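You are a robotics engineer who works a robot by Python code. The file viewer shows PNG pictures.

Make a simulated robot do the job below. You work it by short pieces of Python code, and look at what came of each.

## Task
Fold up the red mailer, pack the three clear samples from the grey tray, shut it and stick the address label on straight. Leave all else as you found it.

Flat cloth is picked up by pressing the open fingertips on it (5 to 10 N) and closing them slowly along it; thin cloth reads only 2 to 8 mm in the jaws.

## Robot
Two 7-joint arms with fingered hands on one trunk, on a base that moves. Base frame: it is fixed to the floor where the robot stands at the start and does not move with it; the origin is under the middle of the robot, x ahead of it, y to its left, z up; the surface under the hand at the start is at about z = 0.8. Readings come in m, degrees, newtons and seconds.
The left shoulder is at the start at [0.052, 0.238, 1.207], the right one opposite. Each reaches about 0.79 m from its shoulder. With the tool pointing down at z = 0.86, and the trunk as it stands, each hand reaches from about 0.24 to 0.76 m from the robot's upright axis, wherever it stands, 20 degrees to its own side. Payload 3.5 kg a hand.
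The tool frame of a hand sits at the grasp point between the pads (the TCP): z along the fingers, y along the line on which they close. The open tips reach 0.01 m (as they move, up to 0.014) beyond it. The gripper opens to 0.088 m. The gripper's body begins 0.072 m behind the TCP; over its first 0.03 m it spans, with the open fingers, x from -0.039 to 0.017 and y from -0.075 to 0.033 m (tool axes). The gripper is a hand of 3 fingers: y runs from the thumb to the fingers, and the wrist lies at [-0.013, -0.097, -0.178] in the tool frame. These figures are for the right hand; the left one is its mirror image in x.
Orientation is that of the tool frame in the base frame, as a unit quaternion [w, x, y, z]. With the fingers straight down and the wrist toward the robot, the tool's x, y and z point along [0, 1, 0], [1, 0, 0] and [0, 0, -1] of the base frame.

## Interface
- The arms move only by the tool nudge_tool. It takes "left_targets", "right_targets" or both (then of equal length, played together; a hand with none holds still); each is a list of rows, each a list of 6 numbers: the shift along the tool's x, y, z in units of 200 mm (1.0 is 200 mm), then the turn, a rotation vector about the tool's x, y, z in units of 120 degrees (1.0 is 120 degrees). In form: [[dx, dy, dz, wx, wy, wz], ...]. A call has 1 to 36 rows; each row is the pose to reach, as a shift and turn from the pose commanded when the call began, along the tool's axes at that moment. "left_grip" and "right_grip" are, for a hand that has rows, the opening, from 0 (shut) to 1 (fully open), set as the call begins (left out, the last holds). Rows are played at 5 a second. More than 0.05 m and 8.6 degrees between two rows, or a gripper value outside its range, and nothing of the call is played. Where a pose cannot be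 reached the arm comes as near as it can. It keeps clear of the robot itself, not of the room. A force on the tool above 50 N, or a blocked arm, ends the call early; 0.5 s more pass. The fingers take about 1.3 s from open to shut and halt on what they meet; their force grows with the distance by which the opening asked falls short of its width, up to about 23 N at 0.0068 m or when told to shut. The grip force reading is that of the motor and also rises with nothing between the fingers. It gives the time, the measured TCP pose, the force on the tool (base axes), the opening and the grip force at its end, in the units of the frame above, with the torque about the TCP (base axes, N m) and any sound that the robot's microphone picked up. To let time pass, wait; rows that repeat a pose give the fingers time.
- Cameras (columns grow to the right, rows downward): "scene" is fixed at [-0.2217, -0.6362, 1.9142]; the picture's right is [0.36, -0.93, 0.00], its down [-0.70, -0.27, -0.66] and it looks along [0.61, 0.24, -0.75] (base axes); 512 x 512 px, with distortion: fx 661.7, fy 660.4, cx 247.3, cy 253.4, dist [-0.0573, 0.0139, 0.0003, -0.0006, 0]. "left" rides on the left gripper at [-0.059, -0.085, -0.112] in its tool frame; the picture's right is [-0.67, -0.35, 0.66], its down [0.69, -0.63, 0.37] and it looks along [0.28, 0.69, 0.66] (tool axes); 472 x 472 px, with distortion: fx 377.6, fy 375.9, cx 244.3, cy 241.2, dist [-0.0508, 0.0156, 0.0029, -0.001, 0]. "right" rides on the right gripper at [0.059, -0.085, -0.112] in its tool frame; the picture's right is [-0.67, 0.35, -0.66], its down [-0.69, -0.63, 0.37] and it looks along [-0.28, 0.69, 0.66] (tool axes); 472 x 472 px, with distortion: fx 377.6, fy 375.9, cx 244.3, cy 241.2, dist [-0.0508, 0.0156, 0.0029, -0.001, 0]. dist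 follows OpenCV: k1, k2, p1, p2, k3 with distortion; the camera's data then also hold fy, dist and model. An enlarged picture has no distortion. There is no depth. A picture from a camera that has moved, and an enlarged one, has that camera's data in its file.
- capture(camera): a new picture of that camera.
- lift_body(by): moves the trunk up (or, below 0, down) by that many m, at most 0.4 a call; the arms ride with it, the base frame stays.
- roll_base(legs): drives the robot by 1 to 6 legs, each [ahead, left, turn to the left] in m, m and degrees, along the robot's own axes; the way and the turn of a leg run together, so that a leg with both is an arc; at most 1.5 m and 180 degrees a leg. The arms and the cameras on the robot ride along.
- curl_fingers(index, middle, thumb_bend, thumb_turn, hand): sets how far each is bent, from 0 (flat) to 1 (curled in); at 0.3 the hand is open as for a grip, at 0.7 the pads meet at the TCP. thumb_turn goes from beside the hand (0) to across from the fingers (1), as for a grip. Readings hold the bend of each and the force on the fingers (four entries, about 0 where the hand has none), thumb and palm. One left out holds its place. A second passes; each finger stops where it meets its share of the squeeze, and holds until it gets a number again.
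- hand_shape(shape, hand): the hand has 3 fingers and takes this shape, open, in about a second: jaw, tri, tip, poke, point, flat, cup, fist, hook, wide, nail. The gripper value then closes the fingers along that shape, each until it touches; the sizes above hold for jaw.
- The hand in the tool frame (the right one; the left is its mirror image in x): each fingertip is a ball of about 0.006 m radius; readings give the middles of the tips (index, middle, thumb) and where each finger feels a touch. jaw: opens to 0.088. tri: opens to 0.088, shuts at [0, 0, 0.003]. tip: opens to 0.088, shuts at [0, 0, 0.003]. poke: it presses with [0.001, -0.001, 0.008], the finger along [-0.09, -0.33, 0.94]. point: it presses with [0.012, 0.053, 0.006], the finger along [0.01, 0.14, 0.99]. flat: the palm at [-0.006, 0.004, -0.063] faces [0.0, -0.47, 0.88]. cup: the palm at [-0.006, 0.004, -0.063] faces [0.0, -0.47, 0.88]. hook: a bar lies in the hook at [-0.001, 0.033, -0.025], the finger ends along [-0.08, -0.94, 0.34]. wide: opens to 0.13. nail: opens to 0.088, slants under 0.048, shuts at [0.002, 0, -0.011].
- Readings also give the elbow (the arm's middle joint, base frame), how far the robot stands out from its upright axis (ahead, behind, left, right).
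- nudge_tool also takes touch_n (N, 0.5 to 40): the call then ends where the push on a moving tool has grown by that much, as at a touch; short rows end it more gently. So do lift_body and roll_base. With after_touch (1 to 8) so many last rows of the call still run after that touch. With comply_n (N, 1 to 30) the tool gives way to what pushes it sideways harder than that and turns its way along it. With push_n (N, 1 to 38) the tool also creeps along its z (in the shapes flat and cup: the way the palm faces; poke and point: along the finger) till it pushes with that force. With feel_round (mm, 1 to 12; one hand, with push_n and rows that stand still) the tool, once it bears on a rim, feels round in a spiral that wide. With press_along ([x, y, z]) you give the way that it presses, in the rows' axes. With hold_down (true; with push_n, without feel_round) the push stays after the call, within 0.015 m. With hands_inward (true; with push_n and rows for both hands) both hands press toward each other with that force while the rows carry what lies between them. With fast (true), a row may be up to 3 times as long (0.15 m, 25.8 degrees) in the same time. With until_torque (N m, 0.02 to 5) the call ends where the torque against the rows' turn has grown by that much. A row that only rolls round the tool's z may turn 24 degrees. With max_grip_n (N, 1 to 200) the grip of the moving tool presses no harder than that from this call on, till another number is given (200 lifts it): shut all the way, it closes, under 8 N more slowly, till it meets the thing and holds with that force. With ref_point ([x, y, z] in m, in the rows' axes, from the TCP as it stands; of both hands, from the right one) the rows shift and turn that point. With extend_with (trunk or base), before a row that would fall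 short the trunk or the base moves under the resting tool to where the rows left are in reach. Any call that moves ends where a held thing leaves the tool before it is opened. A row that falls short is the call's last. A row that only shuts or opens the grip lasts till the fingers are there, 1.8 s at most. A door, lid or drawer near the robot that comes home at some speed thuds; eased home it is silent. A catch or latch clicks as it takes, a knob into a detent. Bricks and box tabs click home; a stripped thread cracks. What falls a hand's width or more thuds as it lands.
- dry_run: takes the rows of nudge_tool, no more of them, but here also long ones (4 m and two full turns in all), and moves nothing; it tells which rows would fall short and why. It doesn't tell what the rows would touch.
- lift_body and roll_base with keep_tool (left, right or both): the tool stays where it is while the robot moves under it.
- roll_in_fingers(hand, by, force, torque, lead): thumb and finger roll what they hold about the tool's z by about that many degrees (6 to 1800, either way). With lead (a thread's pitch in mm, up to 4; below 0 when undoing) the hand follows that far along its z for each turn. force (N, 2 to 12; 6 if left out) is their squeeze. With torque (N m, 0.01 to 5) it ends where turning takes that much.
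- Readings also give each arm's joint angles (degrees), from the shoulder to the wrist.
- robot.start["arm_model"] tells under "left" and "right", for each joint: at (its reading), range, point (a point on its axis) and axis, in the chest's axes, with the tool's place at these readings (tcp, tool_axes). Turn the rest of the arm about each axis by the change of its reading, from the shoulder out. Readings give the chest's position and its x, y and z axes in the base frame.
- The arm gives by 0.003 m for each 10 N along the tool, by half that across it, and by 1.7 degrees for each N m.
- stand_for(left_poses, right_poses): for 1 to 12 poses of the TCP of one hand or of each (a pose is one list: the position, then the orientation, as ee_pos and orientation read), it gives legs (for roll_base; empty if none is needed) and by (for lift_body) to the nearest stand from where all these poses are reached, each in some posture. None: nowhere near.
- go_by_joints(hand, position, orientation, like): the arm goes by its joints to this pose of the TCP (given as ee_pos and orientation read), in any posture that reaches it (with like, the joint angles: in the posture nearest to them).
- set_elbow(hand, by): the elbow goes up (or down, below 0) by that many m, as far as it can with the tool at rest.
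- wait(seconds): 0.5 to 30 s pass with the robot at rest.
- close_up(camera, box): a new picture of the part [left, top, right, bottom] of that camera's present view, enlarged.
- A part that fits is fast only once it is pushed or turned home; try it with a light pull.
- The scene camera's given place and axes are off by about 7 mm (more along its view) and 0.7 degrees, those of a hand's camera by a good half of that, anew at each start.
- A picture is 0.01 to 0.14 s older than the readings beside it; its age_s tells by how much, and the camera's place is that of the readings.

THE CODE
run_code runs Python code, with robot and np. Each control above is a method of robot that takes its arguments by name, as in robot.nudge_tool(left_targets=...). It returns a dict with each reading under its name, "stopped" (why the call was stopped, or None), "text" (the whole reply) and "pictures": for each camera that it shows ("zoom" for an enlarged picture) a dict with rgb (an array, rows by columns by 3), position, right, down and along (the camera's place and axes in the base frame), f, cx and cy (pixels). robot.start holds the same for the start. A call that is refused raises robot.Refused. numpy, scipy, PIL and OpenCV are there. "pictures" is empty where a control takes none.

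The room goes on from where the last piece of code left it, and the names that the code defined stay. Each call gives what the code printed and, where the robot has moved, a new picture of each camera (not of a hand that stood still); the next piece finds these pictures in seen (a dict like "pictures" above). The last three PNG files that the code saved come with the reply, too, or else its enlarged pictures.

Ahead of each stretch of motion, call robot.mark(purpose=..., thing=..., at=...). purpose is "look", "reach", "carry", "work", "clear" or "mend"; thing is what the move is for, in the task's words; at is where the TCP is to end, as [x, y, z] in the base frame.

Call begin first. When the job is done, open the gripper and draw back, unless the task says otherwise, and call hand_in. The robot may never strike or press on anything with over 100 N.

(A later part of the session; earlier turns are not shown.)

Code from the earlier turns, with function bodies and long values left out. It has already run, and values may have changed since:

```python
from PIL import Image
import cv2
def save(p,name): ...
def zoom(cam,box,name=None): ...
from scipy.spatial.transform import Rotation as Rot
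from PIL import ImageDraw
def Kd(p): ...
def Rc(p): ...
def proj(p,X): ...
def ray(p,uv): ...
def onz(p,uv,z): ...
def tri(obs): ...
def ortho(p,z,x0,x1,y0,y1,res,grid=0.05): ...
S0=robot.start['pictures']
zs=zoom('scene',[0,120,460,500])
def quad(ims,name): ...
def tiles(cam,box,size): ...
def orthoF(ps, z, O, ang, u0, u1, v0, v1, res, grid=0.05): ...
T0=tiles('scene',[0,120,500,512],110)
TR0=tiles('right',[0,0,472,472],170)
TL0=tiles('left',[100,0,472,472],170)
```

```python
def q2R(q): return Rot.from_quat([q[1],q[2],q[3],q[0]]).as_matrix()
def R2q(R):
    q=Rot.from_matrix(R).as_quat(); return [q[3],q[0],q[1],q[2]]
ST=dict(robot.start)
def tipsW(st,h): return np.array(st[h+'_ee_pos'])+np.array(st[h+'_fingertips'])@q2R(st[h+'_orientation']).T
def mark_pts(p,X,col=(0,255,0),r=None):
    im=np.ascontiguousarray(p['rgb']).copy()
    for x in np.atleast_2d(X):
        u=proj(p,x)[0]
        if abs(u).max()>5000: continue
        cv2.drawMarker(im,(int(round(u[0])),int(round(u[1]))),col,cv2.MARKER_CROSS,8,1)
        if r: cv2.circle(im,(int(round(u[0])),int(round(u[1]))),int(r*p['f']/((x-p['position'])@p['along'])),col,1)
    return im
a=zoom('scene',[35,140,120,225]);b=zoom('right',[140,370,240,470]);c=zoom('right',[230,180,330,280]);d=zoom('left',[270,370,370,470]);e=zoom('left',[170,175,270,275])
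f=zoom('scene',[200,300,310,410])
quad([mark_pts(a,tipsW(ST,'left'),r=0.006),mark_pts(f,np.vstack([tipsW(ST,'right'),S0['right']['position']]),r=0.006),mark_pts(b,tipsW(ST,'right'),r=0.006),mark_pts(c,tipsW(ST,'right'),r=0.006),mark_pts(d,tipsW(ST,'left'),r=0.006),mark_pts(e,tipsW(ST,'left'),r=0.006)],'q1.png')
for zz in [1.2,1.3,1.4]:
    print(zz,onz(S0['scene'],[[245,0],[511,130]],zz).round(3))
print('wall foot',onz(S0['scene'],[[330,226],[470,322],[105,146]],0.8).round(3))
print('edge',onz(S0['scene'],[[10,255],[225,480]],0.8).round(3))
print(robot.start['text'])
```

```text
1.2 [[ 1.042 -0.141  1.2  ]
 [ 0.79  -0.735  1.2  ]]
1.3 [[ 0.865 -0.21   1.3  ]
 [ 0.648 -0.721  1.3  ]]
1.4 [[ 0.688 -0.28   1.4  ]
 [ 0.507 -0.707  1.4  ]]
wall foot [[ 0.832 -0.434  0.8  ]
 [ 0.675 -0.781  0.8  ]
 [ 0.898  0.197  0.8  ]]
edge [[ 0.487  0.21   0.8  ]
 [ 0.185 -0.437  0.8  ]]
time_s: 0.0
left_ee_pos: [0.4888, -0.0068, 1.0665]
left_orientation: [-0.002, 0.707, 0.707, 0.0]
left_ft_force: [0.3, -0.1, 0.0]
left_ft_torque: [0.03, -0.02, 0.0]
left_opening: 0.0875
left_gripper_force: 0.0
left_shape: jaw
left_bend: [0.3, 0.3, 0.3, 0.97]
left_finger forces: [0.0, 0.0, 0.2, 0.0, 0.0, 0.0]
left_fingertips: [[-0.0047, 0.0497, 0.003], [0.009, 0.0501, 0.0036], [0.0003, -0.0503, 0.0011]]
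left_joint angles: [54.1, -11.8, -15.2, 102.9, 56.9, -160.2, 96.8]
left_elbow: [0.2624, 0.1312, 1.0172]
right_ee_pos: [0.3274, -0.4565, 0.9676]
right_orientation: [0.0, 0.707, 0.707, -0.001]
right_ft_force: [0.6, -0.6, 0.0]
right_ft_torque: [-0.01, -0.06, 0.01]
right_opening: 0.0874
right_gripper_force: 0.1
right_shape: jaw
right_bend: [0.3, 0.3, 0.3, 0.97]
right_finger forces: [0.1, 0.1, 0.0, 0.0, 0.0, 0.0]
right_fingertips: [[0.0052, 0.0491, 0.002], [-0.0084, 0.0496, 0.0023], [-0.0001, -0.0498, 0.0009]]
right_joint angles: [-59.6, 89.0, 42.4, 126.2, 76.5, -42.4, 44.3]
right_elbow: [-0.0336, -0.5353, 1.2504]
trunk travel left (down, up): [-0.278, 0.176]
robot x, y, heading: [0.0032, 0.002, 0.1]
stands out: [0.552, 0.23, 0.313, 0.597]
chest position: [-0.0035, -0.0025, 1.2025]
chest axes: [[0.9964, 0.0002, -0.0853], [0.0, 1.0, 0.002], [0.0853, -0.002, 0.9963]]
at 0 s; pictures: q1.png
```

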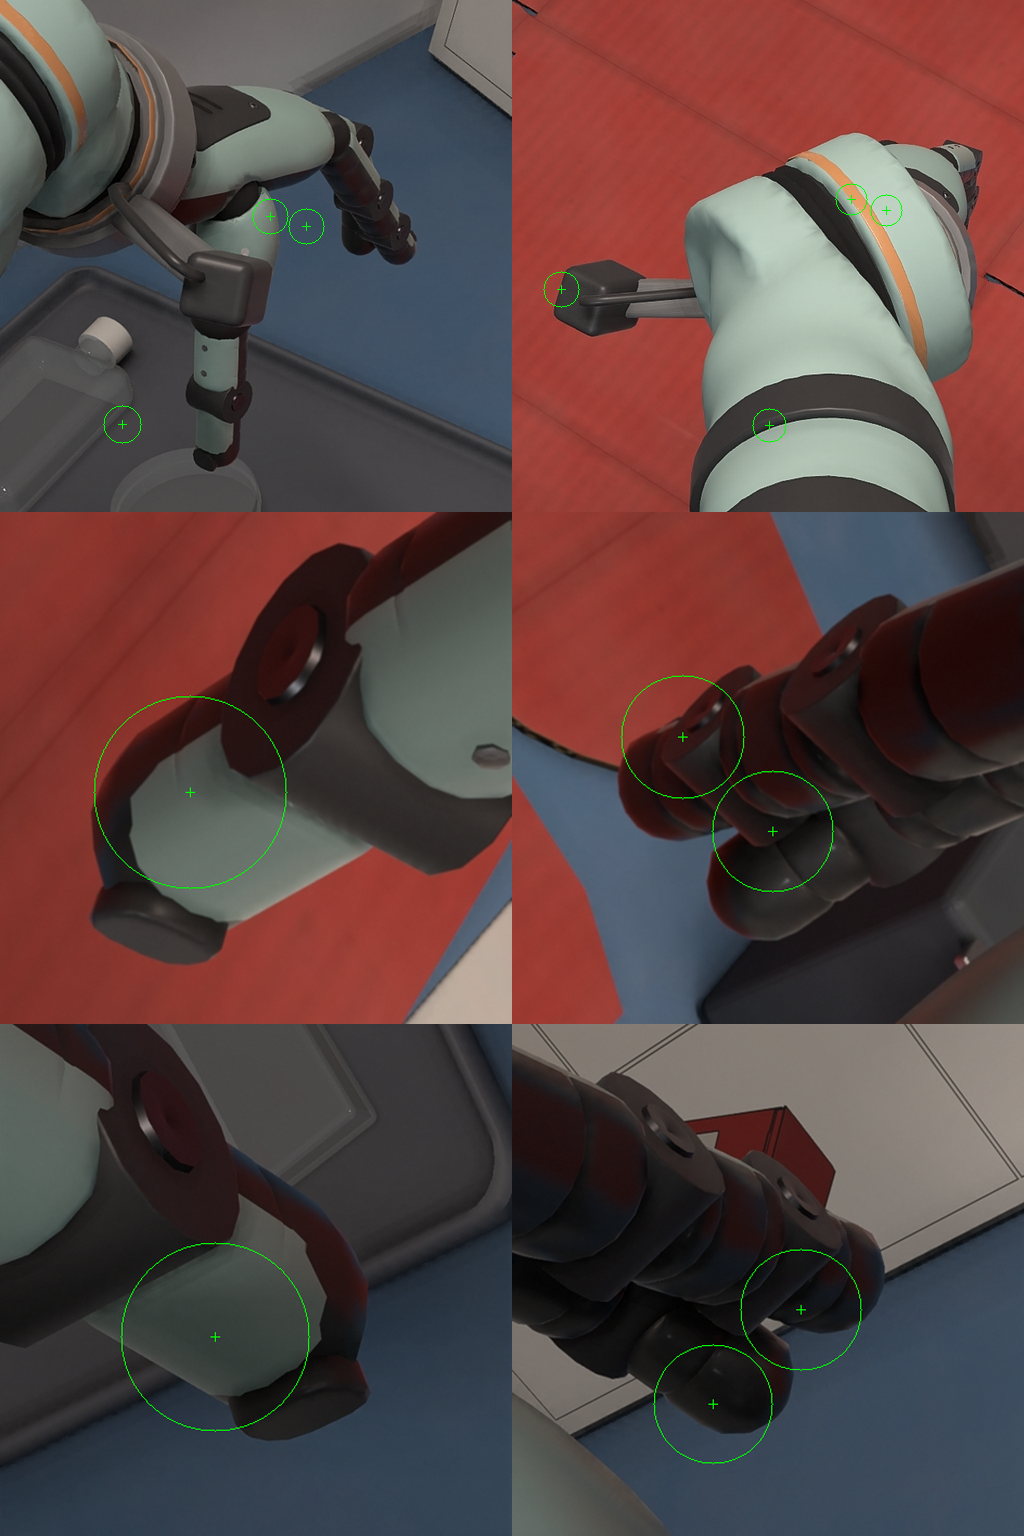

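```python
orthoF(T0,0.802,[0.0,-0.02],0,0.45,0.85,-0.3,0.3,0.0005).save('o1.png')
orthoF(TL0,0.802,[0.0,0],0,0.45,0.85,-0.3,0.3,0.0005).save('o2.png')
ZA=a;ZF=f;ZB=b;ZC=c;ZD=d;ZE=e
```

```text
at 0 s; pictures: o1.png, o2.png
```

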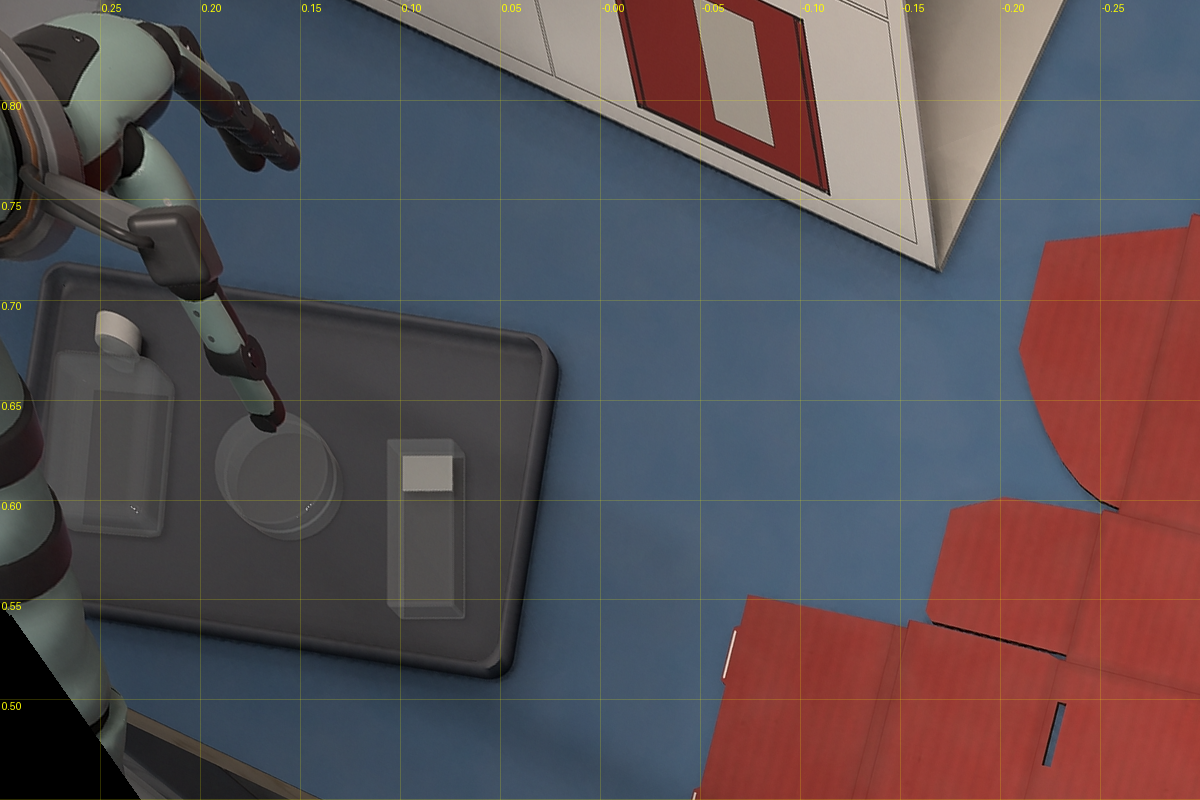

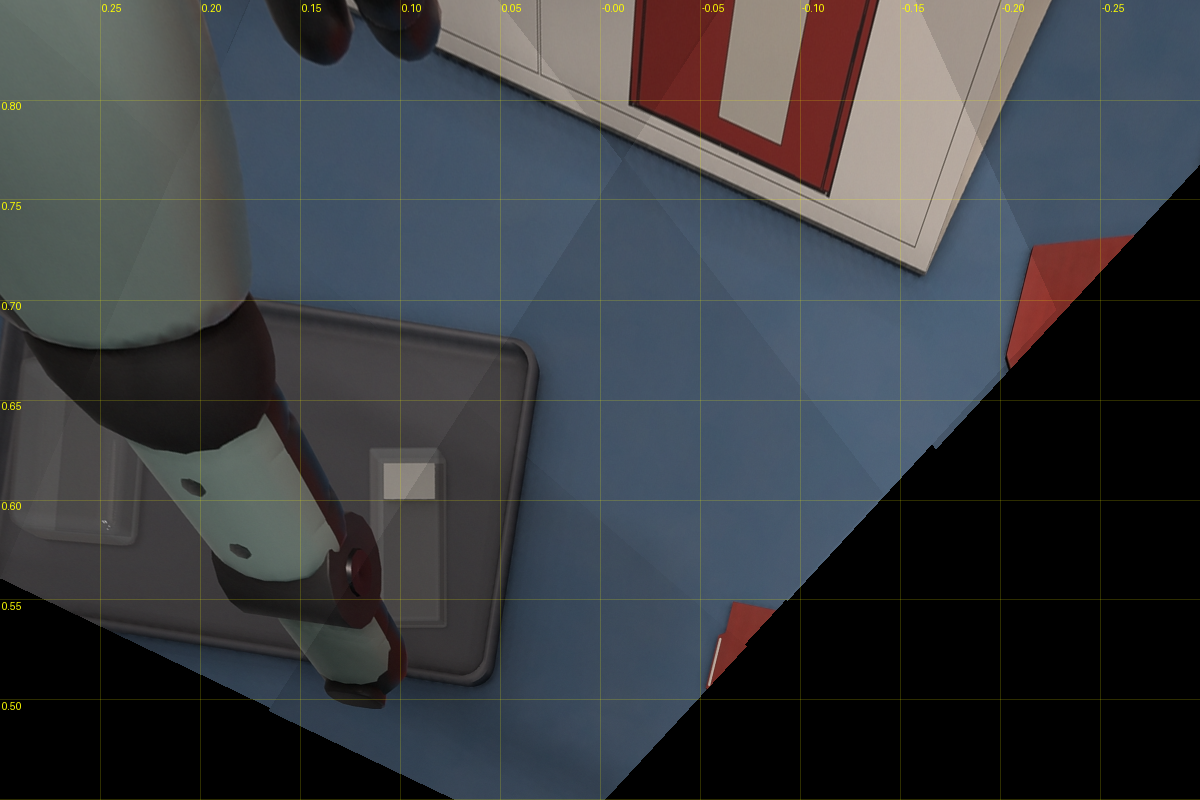

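```python
from scipy.optimize import least_squares
CAL={'scene':np.zeros(6),'left':np.zeros(6),'right':np.zeros(6)}
def corr(p,cam,c=None):
    c=CAL[cam] if c is None else c
    q=dict(p);R=Rc(p).T  # cam->world
    u,_,vt=np.linalg.svd(R);R=u@vt
    q['position']=np.array(p['position'])+R@c[:3]
    R2=R@Rot.from_rotvec(c[3:]).as_matrix()
    q['right'],q['down'],q['along']=R2.T
    return q
def o2w(px,z,O,ang,u1,v1,res):
    U=u1-px[1]*res;V=v1-px[0]*res;c,s=np.cos(np.radians(ang)),np.sin(np.radians(ang))
    return np.array([O[0]+c*U-s*V,O[1]+s*U+c*V,z])
sc=lambda px:('scene',S0['scene'],proj(S0['scene'],o2w(px,0.802,[0.418,-0.35],-13,0.4,0.35,0.0005))[0])
rc=lambda px:('right',S0['right'],proj(S0['right'],o2w(px,0.802,[0.413,-0.33],-13,0.4,0.35,0.0005))[0])
sc2=lambda px:('scene',S0['scene'],proj(S0['scene'],o2w(px,0.802,[0,-0.02],0,0.85,0.3,0.0005))[0])
lc=lambda px:('left',S0['left'],proj(S0['left'],o2w(px,0.802,[0,0],0,0.85,0.3,0.0005))[0])
TRK=[ # (plane offset or None, obs)
(0.002,[sc((488,182)),rc((480,194))]),(0.002,[sc((936,188)),rc((923,197))]),(0.002,[sc((483,486)),rc((478,494))]),(0.002,[sc((930,491)),rc((921,496))]),
(None,[sc((1092,537)),rc((1083,538))]),(0.002,[sc((943,648)),rc((937,650))]),(0.002,[sc((1105,653)),rc((1095,653))]),(0.002,[sc((464,640)),rc((461,647))]),
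(None,[sc2((1046,242)),lc((1033,247))]),(None,[sc2((1019,350)),lc((1007,355))]),(None,[sc2((748,596)),lc((733,602))]),(None,[sc2((735,631)),lc((721,638))]),(None,[sc2((724,678)),lc((709,685))]),
(None,[sc2((917,243)),lc((915,247))]),(None,[sc2((829,194)),lc((829,196))]),(None,[sc2((639,106)),lc((629,104))]),(None,[sc2((403,456)),lc((384,463))]),(None,[sc2((452,490)),lc((435,499))]),(None,[sc2((774,146)),lc((781,144))]),
]
tl=tipsW(ST,'left');tr=tipsW(ST,'right')
k=512/472
KN=[('scene',ZA,tl[0],(397,246),4),('scene',ZA,tl[1],(358,238),5),('scene',ZA,tl[2],(215,447),5),
    ('right',ZB,tr[2],(180/k,(815-512)/k),15),('right',ZC,tr[0],((678-512)/k,(778-512)/k),8),('right',ZC,tr[1],((768-512)/k,(878-512)/k),8),
    ('left',ZD,tl[2],(275/k,(1300-1024)/k),15),('left',ZE,tl[0],((826-512)/k,(1272-1024)/k),8),('left',ZE,tl[1],((731-512)/k,(1375-1024)/k),8)]
cams=['scene','left','right']
def BA(TRK,KN,zt_prior=(0.8,0.01)):
    X0=[tri([(corr(p,c),uv) for c,p,uv in o])[0] for _,o in TRK]
    def res(x):
        C={c:x[6*i:6*i+6] for i,c in enumerate(cams)};zt=x[18];r=[]
        for c in cams:
            s=1 if c=='scene' else 0.55
            r+=list(C[c][:3]/(0.005*s))+list(C[c][3:]/np.radians(0.5*s))
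        r.append((zt-zt_prior[0])/zt_prior[1])
        for j,(pl,o) in enumerate(TRK):
            X=x[19+3*j:22+3*j]
            if pl is not None: r.append((X[2]-zt-pl)/0.0005)
            for c,p,uv in o: r+=list((proj(corr(p,c,C[c]),X)[0]-uv)/(0.3 if c=='scene' else 0.6))
        for c,p,X,uv,s in KN: r+=list((proj(corr(p,c,C[c]),X)[0]-uv)/s)
        return np.array(r)
    x0=np.concatenate([CAL[c] for c in cams]+[[0.8]]+X0)
    s=least_squares(res,x0,x_scale=0.001,loss='soft_l1')
    for i,c in enumerate(cams): CAL[c]=s.x[6*i:6*i+6];print(c,(CAL[c][:3]*1000).round(1),np.degrees(CAL[c][3:]).round(2))
    print('zt',s.x[18],'cost',s.cost,len(s.fun));return s
s=BA(TRK,KN);print(s.x[19:].reshape(-1,3).round(4));print(s.fun[-18:].round(1))
```

```text
scene [-4.4 -2.5 -2.6] [ 0.18 -0.98 -0.15]
left [-2.3  2.6  1.3] [-0.17 -0.09 -0.13]
right [ 0.6 -3.7 -3.6] [ 0.1  -0.11  0.07]
zt 0.7990688908034222 cost 8.16721917421508 120
[[ 0.7425 -0.2844  0.8011]
 [ 0.6897 -0.5042  0.8011]
 [ 0.5939 -0.2492  0.8011]
 [ 0.5419 -0.469   0.8011]
 [ 0.5008 -0.5438  0.8024]
 [ 0.4634 -0.459   0.8012]
 [ 0.4436 -0.5375  0.801 ]
 [ 0.5201 -0.2232  0.801 ]
 [ 0.7266 -0.211   0.8025]
 [ 0.6723 -0.1981  0.8028]
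 [ 0.549  -0.062   0.8015]
 [ 0.5307 -0.0561  0.8024]
 [ 0.5076 -0.0502  0.8013]
 [ 0.7181 -0.1499  0.8119]
 [ 0.7387 -0.1074  0.8162]
 [ 0.7835 -0.011   0.815 ]
 [ 0.6145  0.1103  0.8072]
 [ 0.5961  0.0843  0.8089]
 [ 0.7551 -0.0838  0.8246]]
[-0.7  0.2  0.  -0.2 -0.6 -0.6  0.9  0.6 -0.1  0.1 -0.2 -0.8 -1.1 -0.
  0.1  0.4  0.8 -0.4]
at 0 s; pictures: none, as the robot has not moved
```

```python
AM=robot.start['arm_model']
def fk(h,q,pts=False):
    m=AM[h];R=np.eye(3);t=np.zeros(3);P=[];A=[]
    for i in range(7):
        a=np.array(m['axis'][i]);a=a/np.linalg.norm(a);p=np.array(m['point'][i])
        P.append(R@p+t);A.append(R@a)
        Ri=Rot.from_rotvec(a*np.radians(q[i]-m['at'][i])).as_matrix()
        t=t+R@(p-Ri@p);R=R@Ri
    x=R@np.array(m['tcp'])+t;Rt=R@np.array(m['tool_axes']).T
    return (x,Rt,np.array(P),np.array(A)) if pts else (x,Rt)
def ik(h,x,Rt,q0,it=60,null=0.02):
    q=np.array(q0,float);rg=np.array(AM[h]['range']);lo=rg[:,0]+2;hi=rg[:,1]-2;mid=rg.mean(1);w=(rg[:,1]-rg[:,0])/2
    for k in range(it):
        xx,RR,P,A=fk(h,q,True)
        e=np.r_[x-xx,0.2*Rot.from_matrix(Rt@RR.T).as_rotvec()]
        if np.linalg.norm(e)<2e-4 and k>3: break
        J=np.vstack([np.cross(A,xx-P).T,0.2*A.T])
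        fr=np.ones(7)
        for _ in range(3):
            Jf=J*fr;Ji=Jf.T@np.linalg.inv(Jf@Jf.T+1e-4*np.eye(6))
            g=-((q-mid)/w)**5*null*fr
            dq=Ji@e+(np.eye(7)-Ji@Jf)@g
            bad=((q<=lo+1e-6)&(dq<0))|((q>=hi-1e-6)&(dq>0))
            if not bad.any(): break
            fr[bad]=0
        m=np.abs(dq).max()
        if m>0.3: dq*=0.3/m
        q=np.clip(q+np.degrees(dq),lo,hi)
    return q,np.linalg.norm(e)
def Rz(a): return Rot.from_euler('z',a,degrees=True).as_matrix()
def Rx(a): return Rot.from_euler('x',a,degrees=True).as_matrix()
def Ry(a): return Rot.from_euler('y',a,degrees=True).as_matrix()
RD=np.array([[0,1,0],[1,0,0],[0,0,-1.]]).T
def Rtool(yaw,tilt=0,roll=0):
    # tool y at yaw; tilt>0: tips swing toward tool +y (wrist lower); roll about tool y
    return Rz(yaw)@RD@Rx(-tilt)@Ry(roll)
print(Rtool(0,20).round(2))
for h in ['left','right']:
    x,Rt,P,A=fk(h,AM[h]['at'],True);print(h,P.round(3), np.linalg.norm(np.diff(P,axis=0),axis=1).round(3))
BO=np.array([0.415,-0.3227,0.7995]);BA_=-13.5
def B(u,v,z): return BO+Rz(BA_)@np.array([u,v,z])
def BR(yaw,tilt=0,roll=0): return Rtool(yaw+BA_,tilt,roll)
CR0=np.array(ST['chest axes']).T;CP0=np.array(ST['chest position'])-np.r_[ST['robot x, y, heading'][:2],0]
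rng=np.random.default_rng(0)
def reach(h,x,R,stand,dz=0,n=12):
    Rb=Rz(stand[2]);cp=np.r_[stand[:2],dz]+Rb@CP0;cr=Rb@CR0
    xl=cr.T@(x-cp);Rl=cr.T@R;rg=np.array(AM[h]['range']);out=[]
    for i in range(n):
        q0=rg[:,0]+(rg[:,1]-rg[:,0])*rng.uniform(0.1,0.9,7)
        q,e=ik(h,xl,Rl,q0,it=80,null=0.1)
        if e<2e-3:
            mg=np.min(np.minimum(q-rg[:,0],rg[:,1]-q));out.append((round(mg),q.round().astype(int).tolist(),(cp+cr@fk(h,q,True)[2][3]).round(2).tolist()))
    return sorted(out,reverse=True)
for D in [0.47]:
    p=B(-D,0,0);stand=np.array([p[0],p[1],BA_]);print(stand)
    for name,h,x,R in [('front','left',B(-0.14,0.05,0.01),BR(0,15)),('hold','right',B(0,-0.04,0.01),BR(40)),('shovelL','left',B(0,0.28,0.05),BR(90,-60)),('shovelL lid','left',B(0.2,0.17,0.05),BR(90,-60)),('thumbL','left',B(0,0.28,0.01),BR(-90,15)),('thumbL lid','left',B(0.2,0.17,0.01),BR(-90,15)),('label','right',B(0.14,-0.26,0.07),BR(0,90)),('label2','right',B(0.14,-0.26,0.07),BR(180,-60))]:
        r=reach(h,x,R,stand);print(name,len(r));[print('   ',i) for i in r[:4]]
```

```text
[[ 0.    0.94  0.34]
 [ 1.    0.    0.  ]
 [ 0.    0.34 -0.94]]
left [[ 0.038  0.175  0.001]
 [ 0.054  0.24   0.008]
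 [ 0.118  0.212 -0.048]
 [ 0.281  0.132 -0.16 ]
 [ 0.331  0.085 -0.093]
 [ 0.387  0.01   0.077]
 [ 0.424  0.01   0.036]] [0.067 0.09  0.213 0.096 0.194 0.055]
right [[ 0.038 -0.171  0.001]
 [ 0.021 -0.235  0.011]
 [-0.004 -0.321  0.023]
 [-0.034 -0.531  0.044]
 [ 0.059 -0.528  0.018]
 [ 0.235 -0.465 -0.034]
 [ 0.272 -0.465 -0.074]] [0.067 0.09  0.213 0.096 0.194 0.055]
[ -0.04201386  -0.21298068 -13.5       ]
front 3
    (22, [64, 28, -109, 122, 136, 126, -101], [0.33, 0.01, 1.06])
    (3, [86, 15, -127, 121, 57, -119, -169], [0.34, -0.09, 1.15])
    (3, [-29, -20, -32, 119, -25, -52, 25], [-0.1, -0.08, 0.95])
hold 6
    (34, [85, 36, -113, 95, 37, -34, 92], [0.22, -0.6, 1.18])
    (11, [20, -12, -6, 94, 34, -91, -1], [0.04, -0.41, 0.92])
    (9, [20, -14, -4, 94, 33, -91, -3], [0.04, -0.4, 0.92])
    (9, [19, -14, -4, 94, 33, -91, -4], [0.04, -0.4, 0.92])
shovelL 8
    (40, [33, 56, -32, 84, -124, 93, -100], [0.24, 0.19, 1.06])
    (38, [55, 69, -73, 85, 126, -65, 123], [0.28, 0.2, 1.15])
    (33, [30, 52, -26, 83, -131, 99, -103], [0.24, 0.19, 1.04])
    (28, [26, 33, 0, 83, 101, -126, 144], [0.22, 0.13, 0.98])
shovelL lid 0
thumbL 9
    (59, [49, 57, -66, 61, -60, 75, 53], [0.29, 0.17, 1.09])
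    (59, [39, 51, -41, 61, -86, 86, 57], [0.27, 0.16, 1.05])
    (39, [32, 36, -9, 60, -125, 108, 51], [0.24, 0.12, 1.0])
    (36, [32, 23, 14, 60, 113, -128, -51], [0.24, 0.07, 0.97])
thumbL lid 0
label 12
    (29, [38, 20, -51, 31, 37, 93, -39], [0.1, -0.56, 0.97])
    (29, [36, 19, -43, 31, 30, 90, -37], [0.1, -0.56, 0.96])
    (29, [34, 16, -28, 31, 17, 86, -33], [0.1, -0.54, 0.96])
    (29, [33, 11, -11, 31, -1, 83, -27], [0.09, -0.53, 0.95])
label2 12
    (62, [72, 53, -85, 81, 81, -60, -109], [0.15, -0.68, 1.16])
    (59, [57, 48, -59, 81, 75, -75, -113], [0.13, -0.67, 1.1])
    (43, [82, 52, -102, 81, -121, 49, 47], [0.17, -0.67, 1.2])
    (39, [85, 51, -108, 81, 86, -46, -107], [0.17, -0.66, 1.21])
at 0 s; pictures: none, as the robot has not moved
```

```python
def show(name,h,x,R,stand,dz=0,n=14,k=3):
    r=reach(h,x,R,stand,dz,n);print(name,len(r));[print('   ',i) for i in r[:k]]
for D in [0.50,0.56]:
    p=B(-D,0.03,0);stand=np.array([p[0],p[1],-15]);print(stand)
    for name,h,x,R in [('front','left',B(-0.14,0.04,0.01),BR(-15,10)),('front40','left',B(-0.14,0.04,0.01),BR(-40,10)),('hold','right',B(0.02,-0.05,0.01),BR(40)),('shovelF','left',B(-0.157,0.03,0.05),BR(165,-60)),('shovelL lid','left',B(0.2,0.17,0.05),BR(120,-60))]:
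        show(name,h,x,R,stand)
P=lambda x,R:list(map(float,x))+list(map(float,R2q(R)))
print(robot.stand_for(left_poses=[P(B(-0.14,0.04,0.01),BR(-15,10)),P(B(0.2,0.17,0.05),BR(110,-60)),P(B(0,0.28,0.05),BR(90,-60))],right_poses=[P(B(0.02,-0.05,0.01),BR(40)),P(B(0,-0.28,0.05),BR(-90,-60))]))
```

```text
[ -0.0641816   -0.17680622 -15.        ]
front 8
    (26, [69, 30, -106, 118, 34, -98, 143], [0.32, 0.04, 1.09])
    (26, [60, 32, -97, 118, 31, -99, 133], [0.31, 0.06, 1.06])
    (26, [-1, 3, -39, 116, 1, -79, 48], [0.02, 0.04, 0.9])
front40 5
    (27, [2, 10, -33, 117, 29, -73, 19], [0.05, 0.08, 0.9])
    (27, [-1, 4, -29, 117, 29, -75, 11], [0.02, 0.05, 0.9])
    (26, [17, 28, -50, 118, 27, -69, 46], [0.15, 0.13, 0.93])
hold 11
    (36, [33, 13, -23, 83, 52, -78, 11], [0.06, -0.5, 0.95])
    (22, [86, 36, -114, 84, -142, 21, -119], [0.18, -0.57, 1.18])
    (21, [86, 36, -114, 84, -143, 21, -118], [0.18, -0.57, 1.18])
shovelF 7
    (24, [30, 18, -62, 120, 56, -127, -73], [0.19, 0.06, 0.94])
    (24, [29, 17, -61, 120, 55, -128, -74], [0.18, 0.06, 0.94])
    (24, [8, 1, -46, 119, 124, 127, -14], [0.06, 0.02, 0.9])
shovelL lid 0
[ -0.12252379  -0.1627995  -15.        ]
front 8
    (36, [17, 13, -44, 108, 13, -82, 64], [0.07, 0.08, 0.91])
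    (35, [74, 32, -105, 109, 33, -84, 135], [0.27, 0.05, 1.12])
    (35, [46, 32, -75, 109, 26, -87, 105], [0.21, 0.1, 1.01])
front40 4
    (36, [34, 34, -58, 108, 31, -61, 55], [0.17, 0.14, 0.98])
    (34, [13, 11, -31, 107, 34, -71, 19], [0.05, 0.08, 0.91])
    (22, [7, -1, -21, 107, 33, -75, 5], [0.0, 0.03, 0.9])
hold 11
    (52, [59, 29, -63, 64, 73, -47, 17], [0.09, -0.54, 1.06])
    (49, [56, 26, -55, 64, 70, -52, 15], [0.08, -0.54, 1.04])
    (35, [45, 12, -23, 63, 55, -69, 3], [0.06, -0.48, 0.99])
shovelF 5
    (33, [33, 16, -54, 111, 55, -120, -85], [0.14, 0.06, 0.95])
    (24, [23, 7, -45, 111, 140, 123, -3], [0.08, 0.04, 0.92])
    (14, [99, 21, -119, 112, -150, 64, 102], [0.28, -0.04, 1.23])
shovelL lid 0
{'stopped': None, 'text': 'legs: [[0.0, -0.15, 0.0], [0.0, 0.0, -15.0]]\nby: -0.1', 'legs': [[0.0, -0.15, 0.0], [0.0, 0.0, -15.0]], 'by': -0.1, 'pictures': {}}
at 0 s; pictures: scene
```

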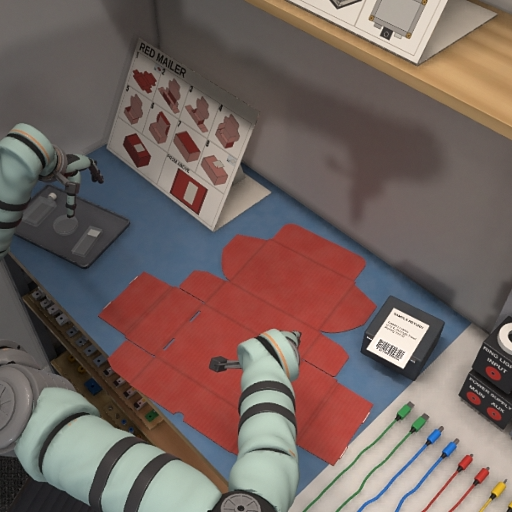

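```python
LOG=[]
def upd(r,show=True):
    global ST
    ST={**ST,**{k:v for k,v in r.items() if k not in('pictures',)}}
    LOG.append({k:v for k,v in r.items() if k!='pictures'})
    if show: brief(r)
    return r
def Bi(x): return Rz(BA_).T@(np.array(x)-BO)
def brief(r):
    print('t',r.get('time_s'),'stopped:',r.get('stopped'))
    for h in ['left','right']:
        if h+'_ee_pos' in r:
            print(' ',h,'box',Bi(r[h+'_ee_pos']).round(4),'F',(Rz(BA_).T@np.array(r[h+'_ft_force'])).round(1),'op',r.get(h+'_opening'),'ff',r.get(h+'_finger forces'),'q',np.round(r[h+'_joint angles']).astype(int).tolist())
    known=('time_s','left_','right_','trunk travel','robot x','stands out','chest')
    for l in r['text'].split('\n'):
        if not l.startswith(known) or 'touch' in l or 'mean' in l: print('  |',l)
robot.mark(purpose='reach',thing='red mailer',at=[0.327,-0.4565,0.9676])
r=upd(robot.roll_base(legs=[[-0.02,-0.176,-15]],keep_tool='right'))
print(r['text'])
```

```text
t 4.1 stopped: None
  left box [0.0109 0.0604 0.2671] F [-0.4 -0.4  0.5] op 0.0875 ff [0.0, 0.0, 0.1, 0.0, 0.0, 0.0] q [54, -12, -15, 103, 57, -160, 97]
  right box [-0.0553 -0.1516  0.1688] F [0.3 0.3 0.1] op 0.0875 ff [0.1, 0.1, 0.0, 0.0, 0.0, 0.1] q [-59, 144, 46, 127, 52, -41, 106]
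  | cut short: leg 1
time_s: 4.1
left_ee_pos: [0.4397, -0.2665, 1.0666]
left_orientation: [-0.001, 0.783, 0.622, 0.001]
left_ft_force: [-0.5, -0.3, 0.5]
left_ft_torque: [0.0, 0.01, -0.01]
left_opening: 0.0875
left_gripper_force: 0.0
left_shape: jaw
left_bend: [0.3, 0.3, 0.3, 0.97]
left_finger forces: [0.0, 0.0, 0.1, 0.0, 0.0, 0.0]
left_fingertips: [[-0.0047, 0.0497, 0.003], [0.009, 0.0501, 0.0036], [0.0003, -0.0503, 0.0011]]
left_joint angles: [54.1, -12.1, -15.2, 102.9, 56.7, -160.4, 96.8]
left_elbow: [0.2479, -0.0841, 1.0193]
right_ee_pos: [0.3258, -0.4572, 0.9683]
right_orientation: [-0.001, 0.708, 0.706, -0.002]
right_ft_force: [0.4, 0.2, 0.1]
right_ft_torque: [-0.03, -0.01, -0.03]
right_opening: 0.0875
right_gripper_force: 0.1
right_shape: jaw
right_bend: [0.3, 0.3, 0.3, 0.97]
right_finger forces: [0.1, 0.1, 0.0, 0.0, 0.0, 0.1]
right_fingertips: [[0.0052, 0.0491, 0.002], [-0.0084, 0.0496, 0.0023], [-0.0001, -0.0498, 0.0009]]
right_joint angles: [-59.4, 144.4, 45.5, 126.8, 52.2, -40.6, 105.9]
right_elbow: [0.0755, -0.6148, 1.3429]
trunk travel left (down, up): [-0.279, 0.176]
robot x, y, heading: [-0.0349, -0.1453, -13.1]
stands out: [0.552, 0.258, 0.314, 0.507]
chest position: [-0.0365, -0.1502, 1.2033]
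chest axes: [[0.9707, -0.2245, -0.0857], [0.2254, 0.9743, 0.0014], [0.0832, -0.0207, 0.9963]]
cut short: leg 1
at 4 s; pictures: scene, left
```

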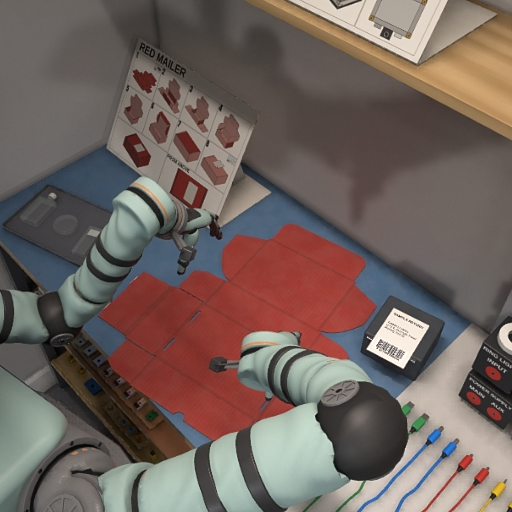

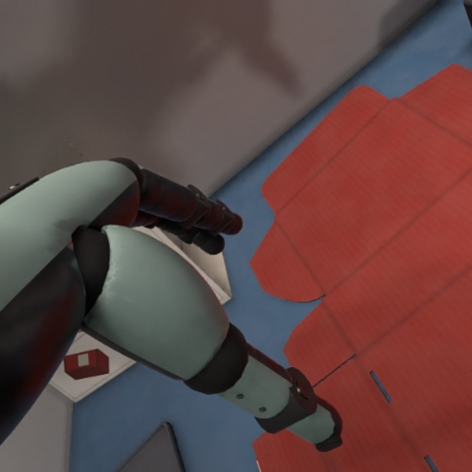

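```python
T1=tiles('scene',[0,170,140,290],90);TL1=tiles('left',[230,40,472,472],170);L1=seen['left'];S1=seen['scene']
def chest(st=None):
    st=st or ST
    R=np.array(st['chest axes']).T;u,_,vt=np.linalg.svd(R);return np.array(st['chest position']),u@vt
def ikw(h,x,R,q0=None,null=0.02):
    cp,cr=chest();return ik(h,cr.T@(x-cp),cr.T@R,ST[h+'_joint angles'] if q0 is None else q0,null=null)
def fkw(h,q):
    cp,cr=chest();x,R,P,A=fk(h,q,True);return cp+cr@x,cr@R,cp+P@cr.T
def sols(h,x,R,n=20):
    rg=np.array(AM[h]['range']);out=[]
    for i in range(n):
        q,e=ikw(h,x,R,rg[:,0]+(rg[:,1]-rg[:,0])*rng.uniform(0.1,0.9,7),0.1)
        if e<2e-3: out.append((round(np.min(np.minimum(q-rg[:,0],rg[:,1]-q))),q.round().astype(int).tolist(),Bi(fkw(h,q)[2][3]).round(2).tolist()))
    return sorted(out,reverse=True)
xh=B(0.02,-0.05,0.12);Rh=BR(40)
for s_ in sols('right',xh,Rh,30): print(s_)
q0=np.array(ST['right_joint angles'])
q1,e=ikw('right',xh,Rh,[59,35,-63,84,60,-60,17]);print(q1.round(),e)
for t in np.linspace(0,1,7):
    x,R,Pj=fkw('right',q0+(q1-q0)*t);print(Bi(x).round(3),R[:,2].round(2),Bi(Pj[3]).round(2))
orthoF([corr(p,'left') for p in TL1],0.8012,BO,BA_,-0.1,0.4,-0.2,0.3,0.0005).save('o1.png')
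orthoF([corr(p,'scene') for p in T1],0.803,[0,0],0,0.48,0.75,0.0,0.36,0.0004).save('o2.png')
```

```text
(38, [43, 43, -39, 106, 73, -80, 38], [-0.23, -0.34, 0.24])
(38, [41, 40, -36, 106, 72, -84, 37], [-0.23, -0.33, 0.23])
(38, [39, 36, -31, 106, 72, -88, 35], [-0.24, -0.32, 0.21])
(38, [34, 26, -20, 106, 70, -99, 31], [-0.26, -0.28, 0.18])
(37, [51, 50, -51, 107, 73, -70, 42], [-0.21, -0.35, 0.29])
(37, [47, 47, -45, 107, 73, -75, 40], [-0.22, -0.35, 0.27])
(30, [89, 58, -103, 107, -134, 35, -137], [-0.17, -0.34, 0.44])
(23, [105, 52, -124, 107, 48, -22, 81], [-0.16, -0.3, 0.5])
(16, [30, -7, 7, 106, 55, -122, 11], [-0.29, -0.12, 0.14])
(14, [111, 48, -133, 107, 30, -16, 102], [-0.15, -0.27, 0.52])
(12, [67, 58, -74, 107, -137, 54, -160], [-0.19, -0.36, 0.36])
(12, [31, -11, 11, 106, 52, -123, 7], [-0.29, -0.1, 0.15])
(11, [31, -12, 11, 106, 52, -123, 7], [-0.29, -0.1, 0.15])
(10, [31, -13, 13, 106, 51, -123, 6], [-0.29, -0.09, 0.15])
(6, [112, 48, -134, 107, -158, 16, -85], [-0.15, -0.27, 0.52])
(5, [112, 48, -134, 107, -159, 16, -85], [-0.15, -0.27, 0.52])
(5, [60, 55, -64, 107, -140, 61, -167], [-0.2, -0.36, 0.33])
(4, [41, 40, -35, 106, -156, 84, 168], [-0.23, -0.33, 0.23])
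(4, [33, -19, 18, 106, 46, -124, 0], [-0.29, -0.07, 0.16])
(3, [118, 41, -144, 106, -5, -15, 144], [-0.15, -0.23, 0.54])
(3, [41, 40, -36, 106, -156, 84, 169], [-0.23, -0.33, 0.23])
(2, [42, 41, -36, 106, -155, 83, 170], [-0.23, -0.33, 0.23])
[ 53.  51. -53. 107.  73. -68.  43.] 3.0745071394284334e-07
[-0.057 -0.15   0.172] [-0. -0. -1.] [-0.26 -0.36  0.54]
[-0.015 -0.29   0.236] [ 0.12 -0.19 -0.97] [-0.34 -0.41  0.55]
[-0.021 -0.385  0.25 ] [ 0.14 -0.23 -0.96] [-0.39 -0.45  0.51]
[-0.025 -0.404  0.209] [ 0.12 -0.14 -0.98] [-0.41 -0.47  0.44]
[-0.004 -0.338  0.152] [ 0.09 -0.   -1.  ] [-0.37 -0.47  0.36]
[ 0.022 -0.205  0.119] [ 0.03  0.07 -1.  ] [-0.3  -0.43  0.3 ]
[ 0.02 -0.05  0.12] [ 0. -0. -1.] [-0.21 -0.36  0.29]
at 4 s; pictures: o1.png, o2.png
```

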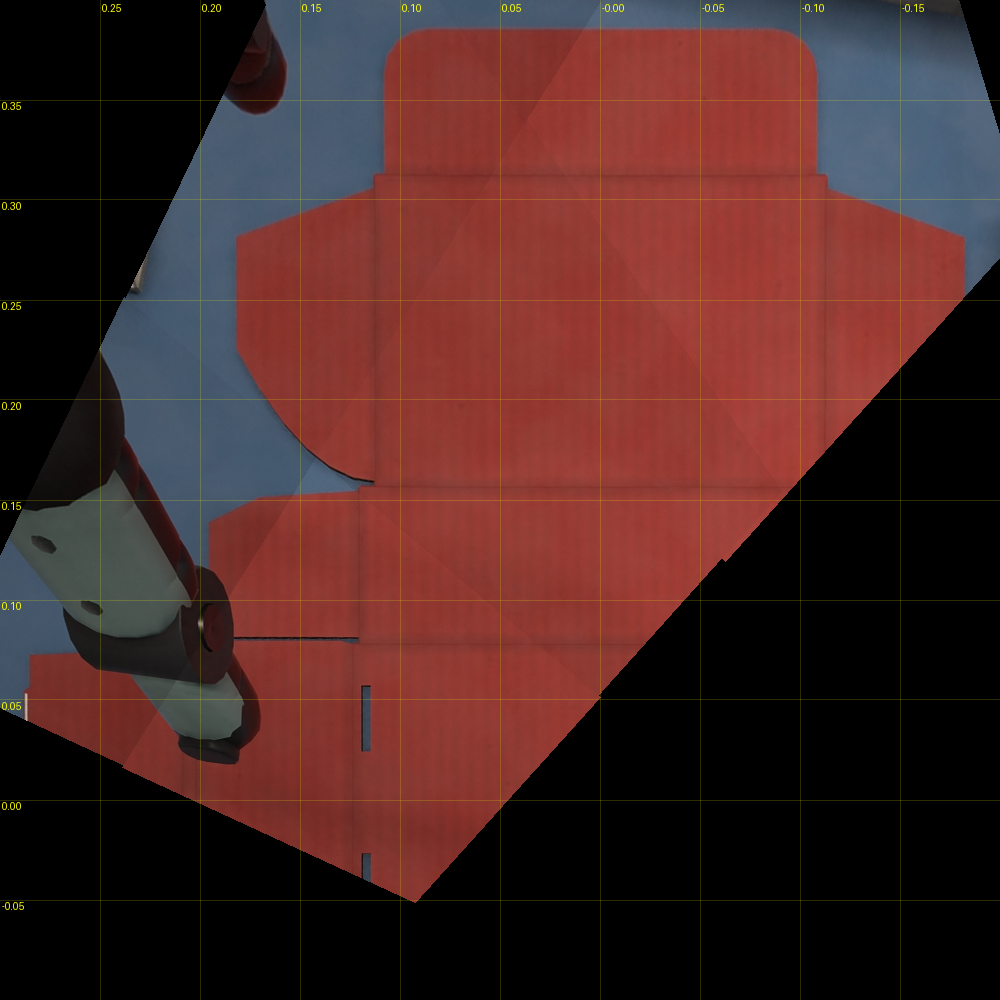

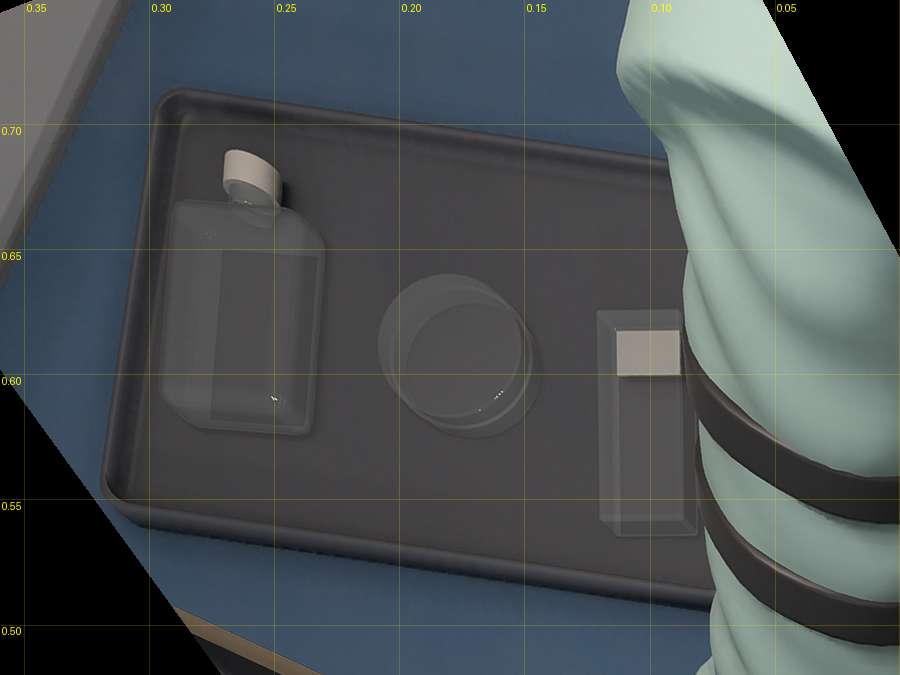

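```python
fl=lambda a:[float(i) for i in a]
xh=B(0.02,-0.05,0.10);Rh=BR(40)
robot.mark(purpose='reach',thing='red mailer (base panel)',at=fl(B(0.02,-0.05,0.011)))
try:
    r=upd(robot.go_by_joints(hand='right',position=fl(xh),orientation=fl(R2q(Rh)),like=[45,43,-42,104,72,-76,36]))
except robot.Refused as e: print('refused',e)
```

```text
t 7.7 stopped: None
  left box [0.0111 0.0607 0.267 ] F [-1.   0.1 -0.4] op 0.0875 ff [0.1, 0.1, 0.0, 0.0, 0.0, 0.0] q [54, -12, -15, 103, 57, -160, 97]
  right box [ 0.0207 -0.0498  0.0997] F [0.8 0.2 1. ] op 0.0876 ff [0.0, 0.0, 0.0, 0.0, 0.0, 0.0] q [44, 44, -43, 106, 70, -75, 38]
at 8 s; pictures: scene, right
```

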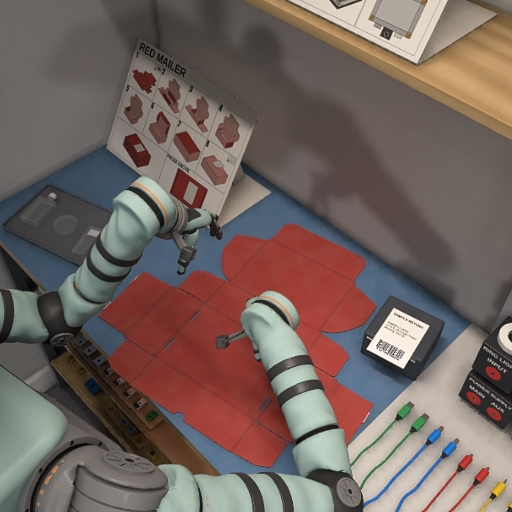

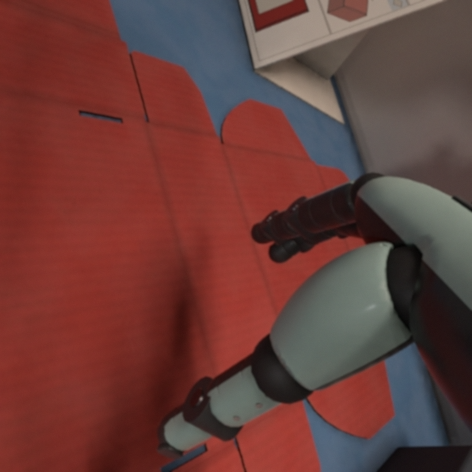

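```python
from scipy.interpolate import PchipInterpolator
from scipy.spatial.transform import Slerp
def pose(h): return np.array(ST[h+'_ee_pos']),q2R(ST[h+'_orientation'])
CMD={}
def cur(h): return CMD.get(h) or pose(h)
def dense(start,wps,smooth=True):
    Ps=[start[0]]+[np.array(w[0],float) for w in wps];Rs=[start[1]]+[w[1] for w in wps]
    s=[0]
    for i in range(1,len(Ps)):
        s.append(s[-1]+max(1e-5,np.linalg.norm(Ps[i]-Ps[i-1])/0.04,np.degrees(Rot.from_matrix(Rs[i]@Rs[i-1].T).magnitude())/7.0))
    s=np.array(s);fp=PchipInterpolator(s,np.array(Ps)) if smooth and len(s)>2 else (lambda t:np.stack([np.interp(t,s,np.array(Ps)[:,k]) for k in range(3)],-1))
    return s[-1],fp,Slerp(s,Rot.from_matrix(np.array(Rs)))
def sample(d,n,ease=0.4):
    L,fp,fr=d;t=np.arange(1,n+1)/n;t=(1-ease)*t+ease*(t*t*(3-2*t));t=np.clip(t*L,0,L)
    return list(zip(fp(t),fr(t).as_matrix()))
def rows(start,poses):
    p0,R0=start;out=[];prev=None
    for p,R in poses:
        rv=Rot.from_matrix(R0.T@R).as_rotvec()
        if prev is not None and np.linalg.norm(rv)>2 and rv@prev<0: rv=rv*(1-2*np.pi/np.linalg.norm(rv))
        prev=rv
        out.append(fl(np.r_[R0.T@(p-p0)/0.2,np.degrees(rv)/120]))
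    return out
def okrows(start,poses):
    a=[start]+poses
    return all(np.linalg.norm(a[i+1][0]-a[i][0])<0.049 and np.degrees(Rot.from_matrix(a[i+1][1]@a[i][1].T).magnitude())<8.4 for i in range(len(a)-1))
def plan(left=None,right=None,n=None,speed=1.0,ease=0.4,hold=0,smooth=True):
    W={h:w for h,w in(('left',left),('right',right)) if w is not None}
    D={h:dense(cur(h),w,smooth) for h,w in W.items()}
    n=n or max(2,int(np.ceil(max(d[0] for d in D.values())/speed)))
    while True:
        PS={h:sample(D[h],n,ease) for h in W}
        if all(okrows(cur(h),PS[h]) for h in W): break
        n+=1
    return {h:PS[h]+[PS[h][-1]]*hold for h in W}
def dry(PS):
    r=robot.dry_run(**{h+'_targets':rows(cur(h),PS[h]) for h in PS});print('dry:',r['text']);return r
def play(PS,show=True,**kw):
    a={h+'_targets':rows(cur(h),PS[h]) for h in PS}
    r=upd(robot.nudge_tool(**a,**kw),show)
    for h in PS:
        e=np.linalg.norm(np.array(r[h+'_ee_pos'])-PS[h][-1][0]);ea=np.degrees(Rot.from_matrix(q2R(r[h+'_orientation'])@PS[h][-1][1].T).magnitude())
        special=any(k in kw for k in('push_n','comply_n'))
        if r['stopped'] or special or e>0.006 or 'short' in r['text']: CMD.pop(h,None)
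        else: CMD[h]=PS[h][-1]
        if show: print('  err',h,round(e,4),round(ea,1),'rows',len(PS[h]))
    return r
def move(left=None,right=None,n=None,speed=1.0,ease=0.4,hold=0,smooth=True,show=True,**kw):
    return play(plan(left,right,n,speed,ease,hold,smooth),show,**kw)
def tipsB(h): return np.array([Bi(t) for t in tipsW(ST,h)])
PS=plan(left=[(B(-0.11,0.06,0.14),BR(-15,5)),(B(-0.152,0.035,0.035),BR(-15,15))],right=[(B(0.02,-0.05,0.02),BR(40))])
r=dry(PS)
robot.mark(purpose='reach',thing='red mailer (front wall)',at=fl(B(-0.152,0.035,0.035)))
if 'short' not in r['text'].lower() or 'no row' in r['text'].lower():
    upd(robot.hand_shape(shape='nail',hand='left'),False)
    play(PS,left_grip=0.4,right_grip=0.0)
    print(ST['left_fingertips'],ST['left_bend'],tipsB('left').round(4),tipsB('right').round(4))
```

```text
dry: every row is in reach
left fingertips at the last pose, as now bent (base frame): [[0.314, -0.279, 0.847], [0.322, -0.268, 0.846], [0.232, -0.229, 0.823]]
right fingertips at the last pose, as now bent (base frame): [[0.464, -0.35, 0.818], [0.471, -0.362, 0.817], [0.377, -0.399, 0.819]]
t 11.5 stopped: None
  left box [-0.1529  0.0373  0.0386] F [-0.5 -0.1 -0.5] op 0.0366 ff [0.1, 0.0, 0.0, 0.0, 0.0, 0.1] q [34, 21, -78, 120, 16, -108, 109]
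  right box [ 0.0197 -0.0496  0.0203] F [-0.4 -0.4 -0.2] op 0.0077 ff [0.1, 0.0, 0.0, 0.0, 0.1, 0.0] q [38, 39, -46, 97, 61, -65, 30]
  | left joints allow a turn about the tool's z of: [150.0, -50.0]
  | right joints allow a turn about the tool's z of: [110.0, -130.0]
  err left 0.0044 0.1 rows 8
  err right 0.0006 0.4 rows 8
[[-0.0005, 0.0234, -0.0109], [0.0083, -0.0037, -0.0391], [-0.0017, -0.0236, -0.0117]] [0.63, 0.93, 0.42, 1.0] [[-0.134   0.0318  0.0552]
 [-0.164   0.049   0.0754]
 [-0.1783  0.0424  0.0438]] [[ 0.0224 -0.0404  0.0158]
 [ 0.0332 -0.0509  0.017 ]
 [ 0.0104 -0.058   0.0171]]
at 12 s; pictures: scene, right, left
```

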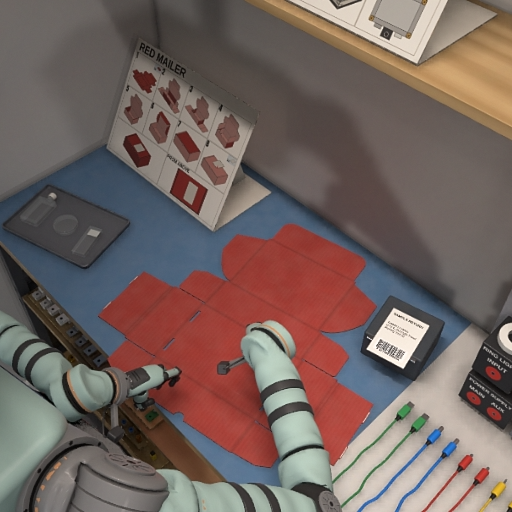

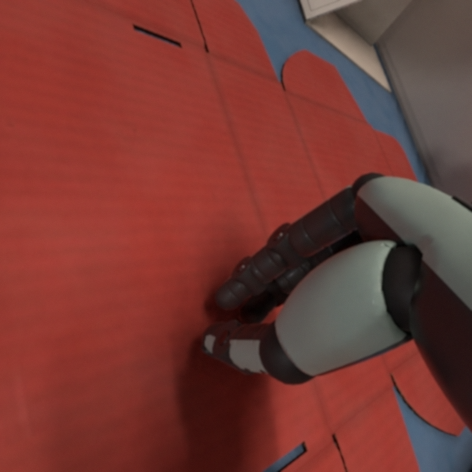

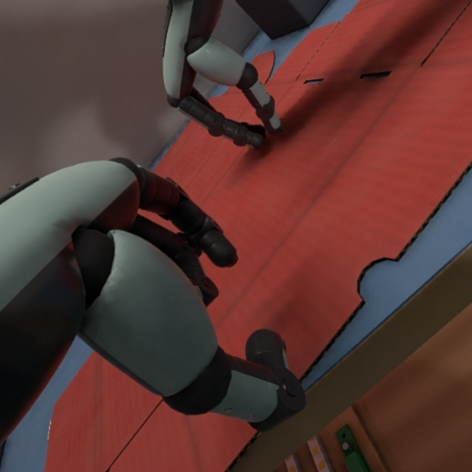

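```python
r=robot.capture(camera='left');print(r['text']);print(LOG[-1]['text'])
a=zoom('left',[220,310,340,430]);b=zoom('scene',[110,340,200,430]);c=zoom('left',[150,0,310,160]);d=zoom('left',[160,190,280,310])
quad([mark_pts(corr(a,'left'),tipsW(ST,'left'),r=0.006),mark_pts(corr(b,'scene'),tipsW(ST,'left'),r=0.006),mark_pts(corr(c,'left'),tipsW(ST,'right'),r=0.006),mark_pts(corr(d,'left'),tipsW(ST,'left'),r=0.006)],'q1.png')
TL2=tiles('left',[150,0,472,472],170)
orthoF([corr(p,'left') for p in TL2],0.8015,BO,BA_,-0.22,0.1,-0.25,0.15,0.0004,grid=0.02).save('o1.png')
```

```text
taken
time_s: 11.5
left_ee_pos: [0.275, -0.2507, 0.8381]
left_orientation: [0.113, 0.852, 0.507, 0.066]
left_ft_force: [-0.5, 0.0, -0.5]
left_ft_torque: [-0.02, 0.02, 0.01]
left_opening: 0.0366
left_gripper_force: 0.2
left_shape: nail
left_bend: [0.63, 0.93, 0.42, 1.0]
left_finger forces: [0.1, 0.0, 0.0, 0.0, 0.0, 0.1]
left_fingertips: [[-0.0005, 0.0234, -0.0109], [0.0083, -0.0037, -0.0391], [-0.0017, -0.0236, -0.0117]]
left_joint angles: [34.3, 21.0, -77.9, 120.5, 16.5, -108.2, 109.2]
left_elbow: [0.2319, 0.0995, 0.9538]
right_ee_pos: [0.4226, -0.3755, 0.8198]
right_orientation: [0.0, 0.527, 0.85, -0.003]
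right_ft_force: [-0.5, -0.3, -0.2]
right_ft_torque: [0.02, 0.0, 0.04]
right_opening: 0.0077
right_gripper_force: 0.1
right_shape: jaw
right_bend: [0.68, 0.67, 0.64, 1.0]
right_finger forces: [0.1, 0.0, 0.0, 0.0, 0.1, 0.0]
right_fingertips: [[0.0053, 0.008, 0.0044], [-0.0096, 0.0095, 0.0033], [-0.0005, -0.0125, 0.0033]]
right_joint angles: [37.9, 39.3, -45.8, 96.6, 60.7, -64.6, 29.7]
right_elbow: [0.0933, -0.5846, 1.0117]
left joints allow a turn about the tool's z of: [150.0, -50.0]
right joints allow a turn about the tool's z of: [110.0, -130.0]
trunk travel left (down, up): [-0.279, 0.176]
robot x, y, heading: [-0.0348, -0.1453, -13.1]
stands out: [0.539, 0.258, 0.36, 0.469]
chest position: [-0.0361, -0.1482, 1.2028]
chest axes: [[0.9707, -0.2245, -0.0854], [0.2254, 0.9743, 0.0006], [0.0831, -0.0198, 0.9963]]
at 12 s; pictures: q1.png, o1.png
```

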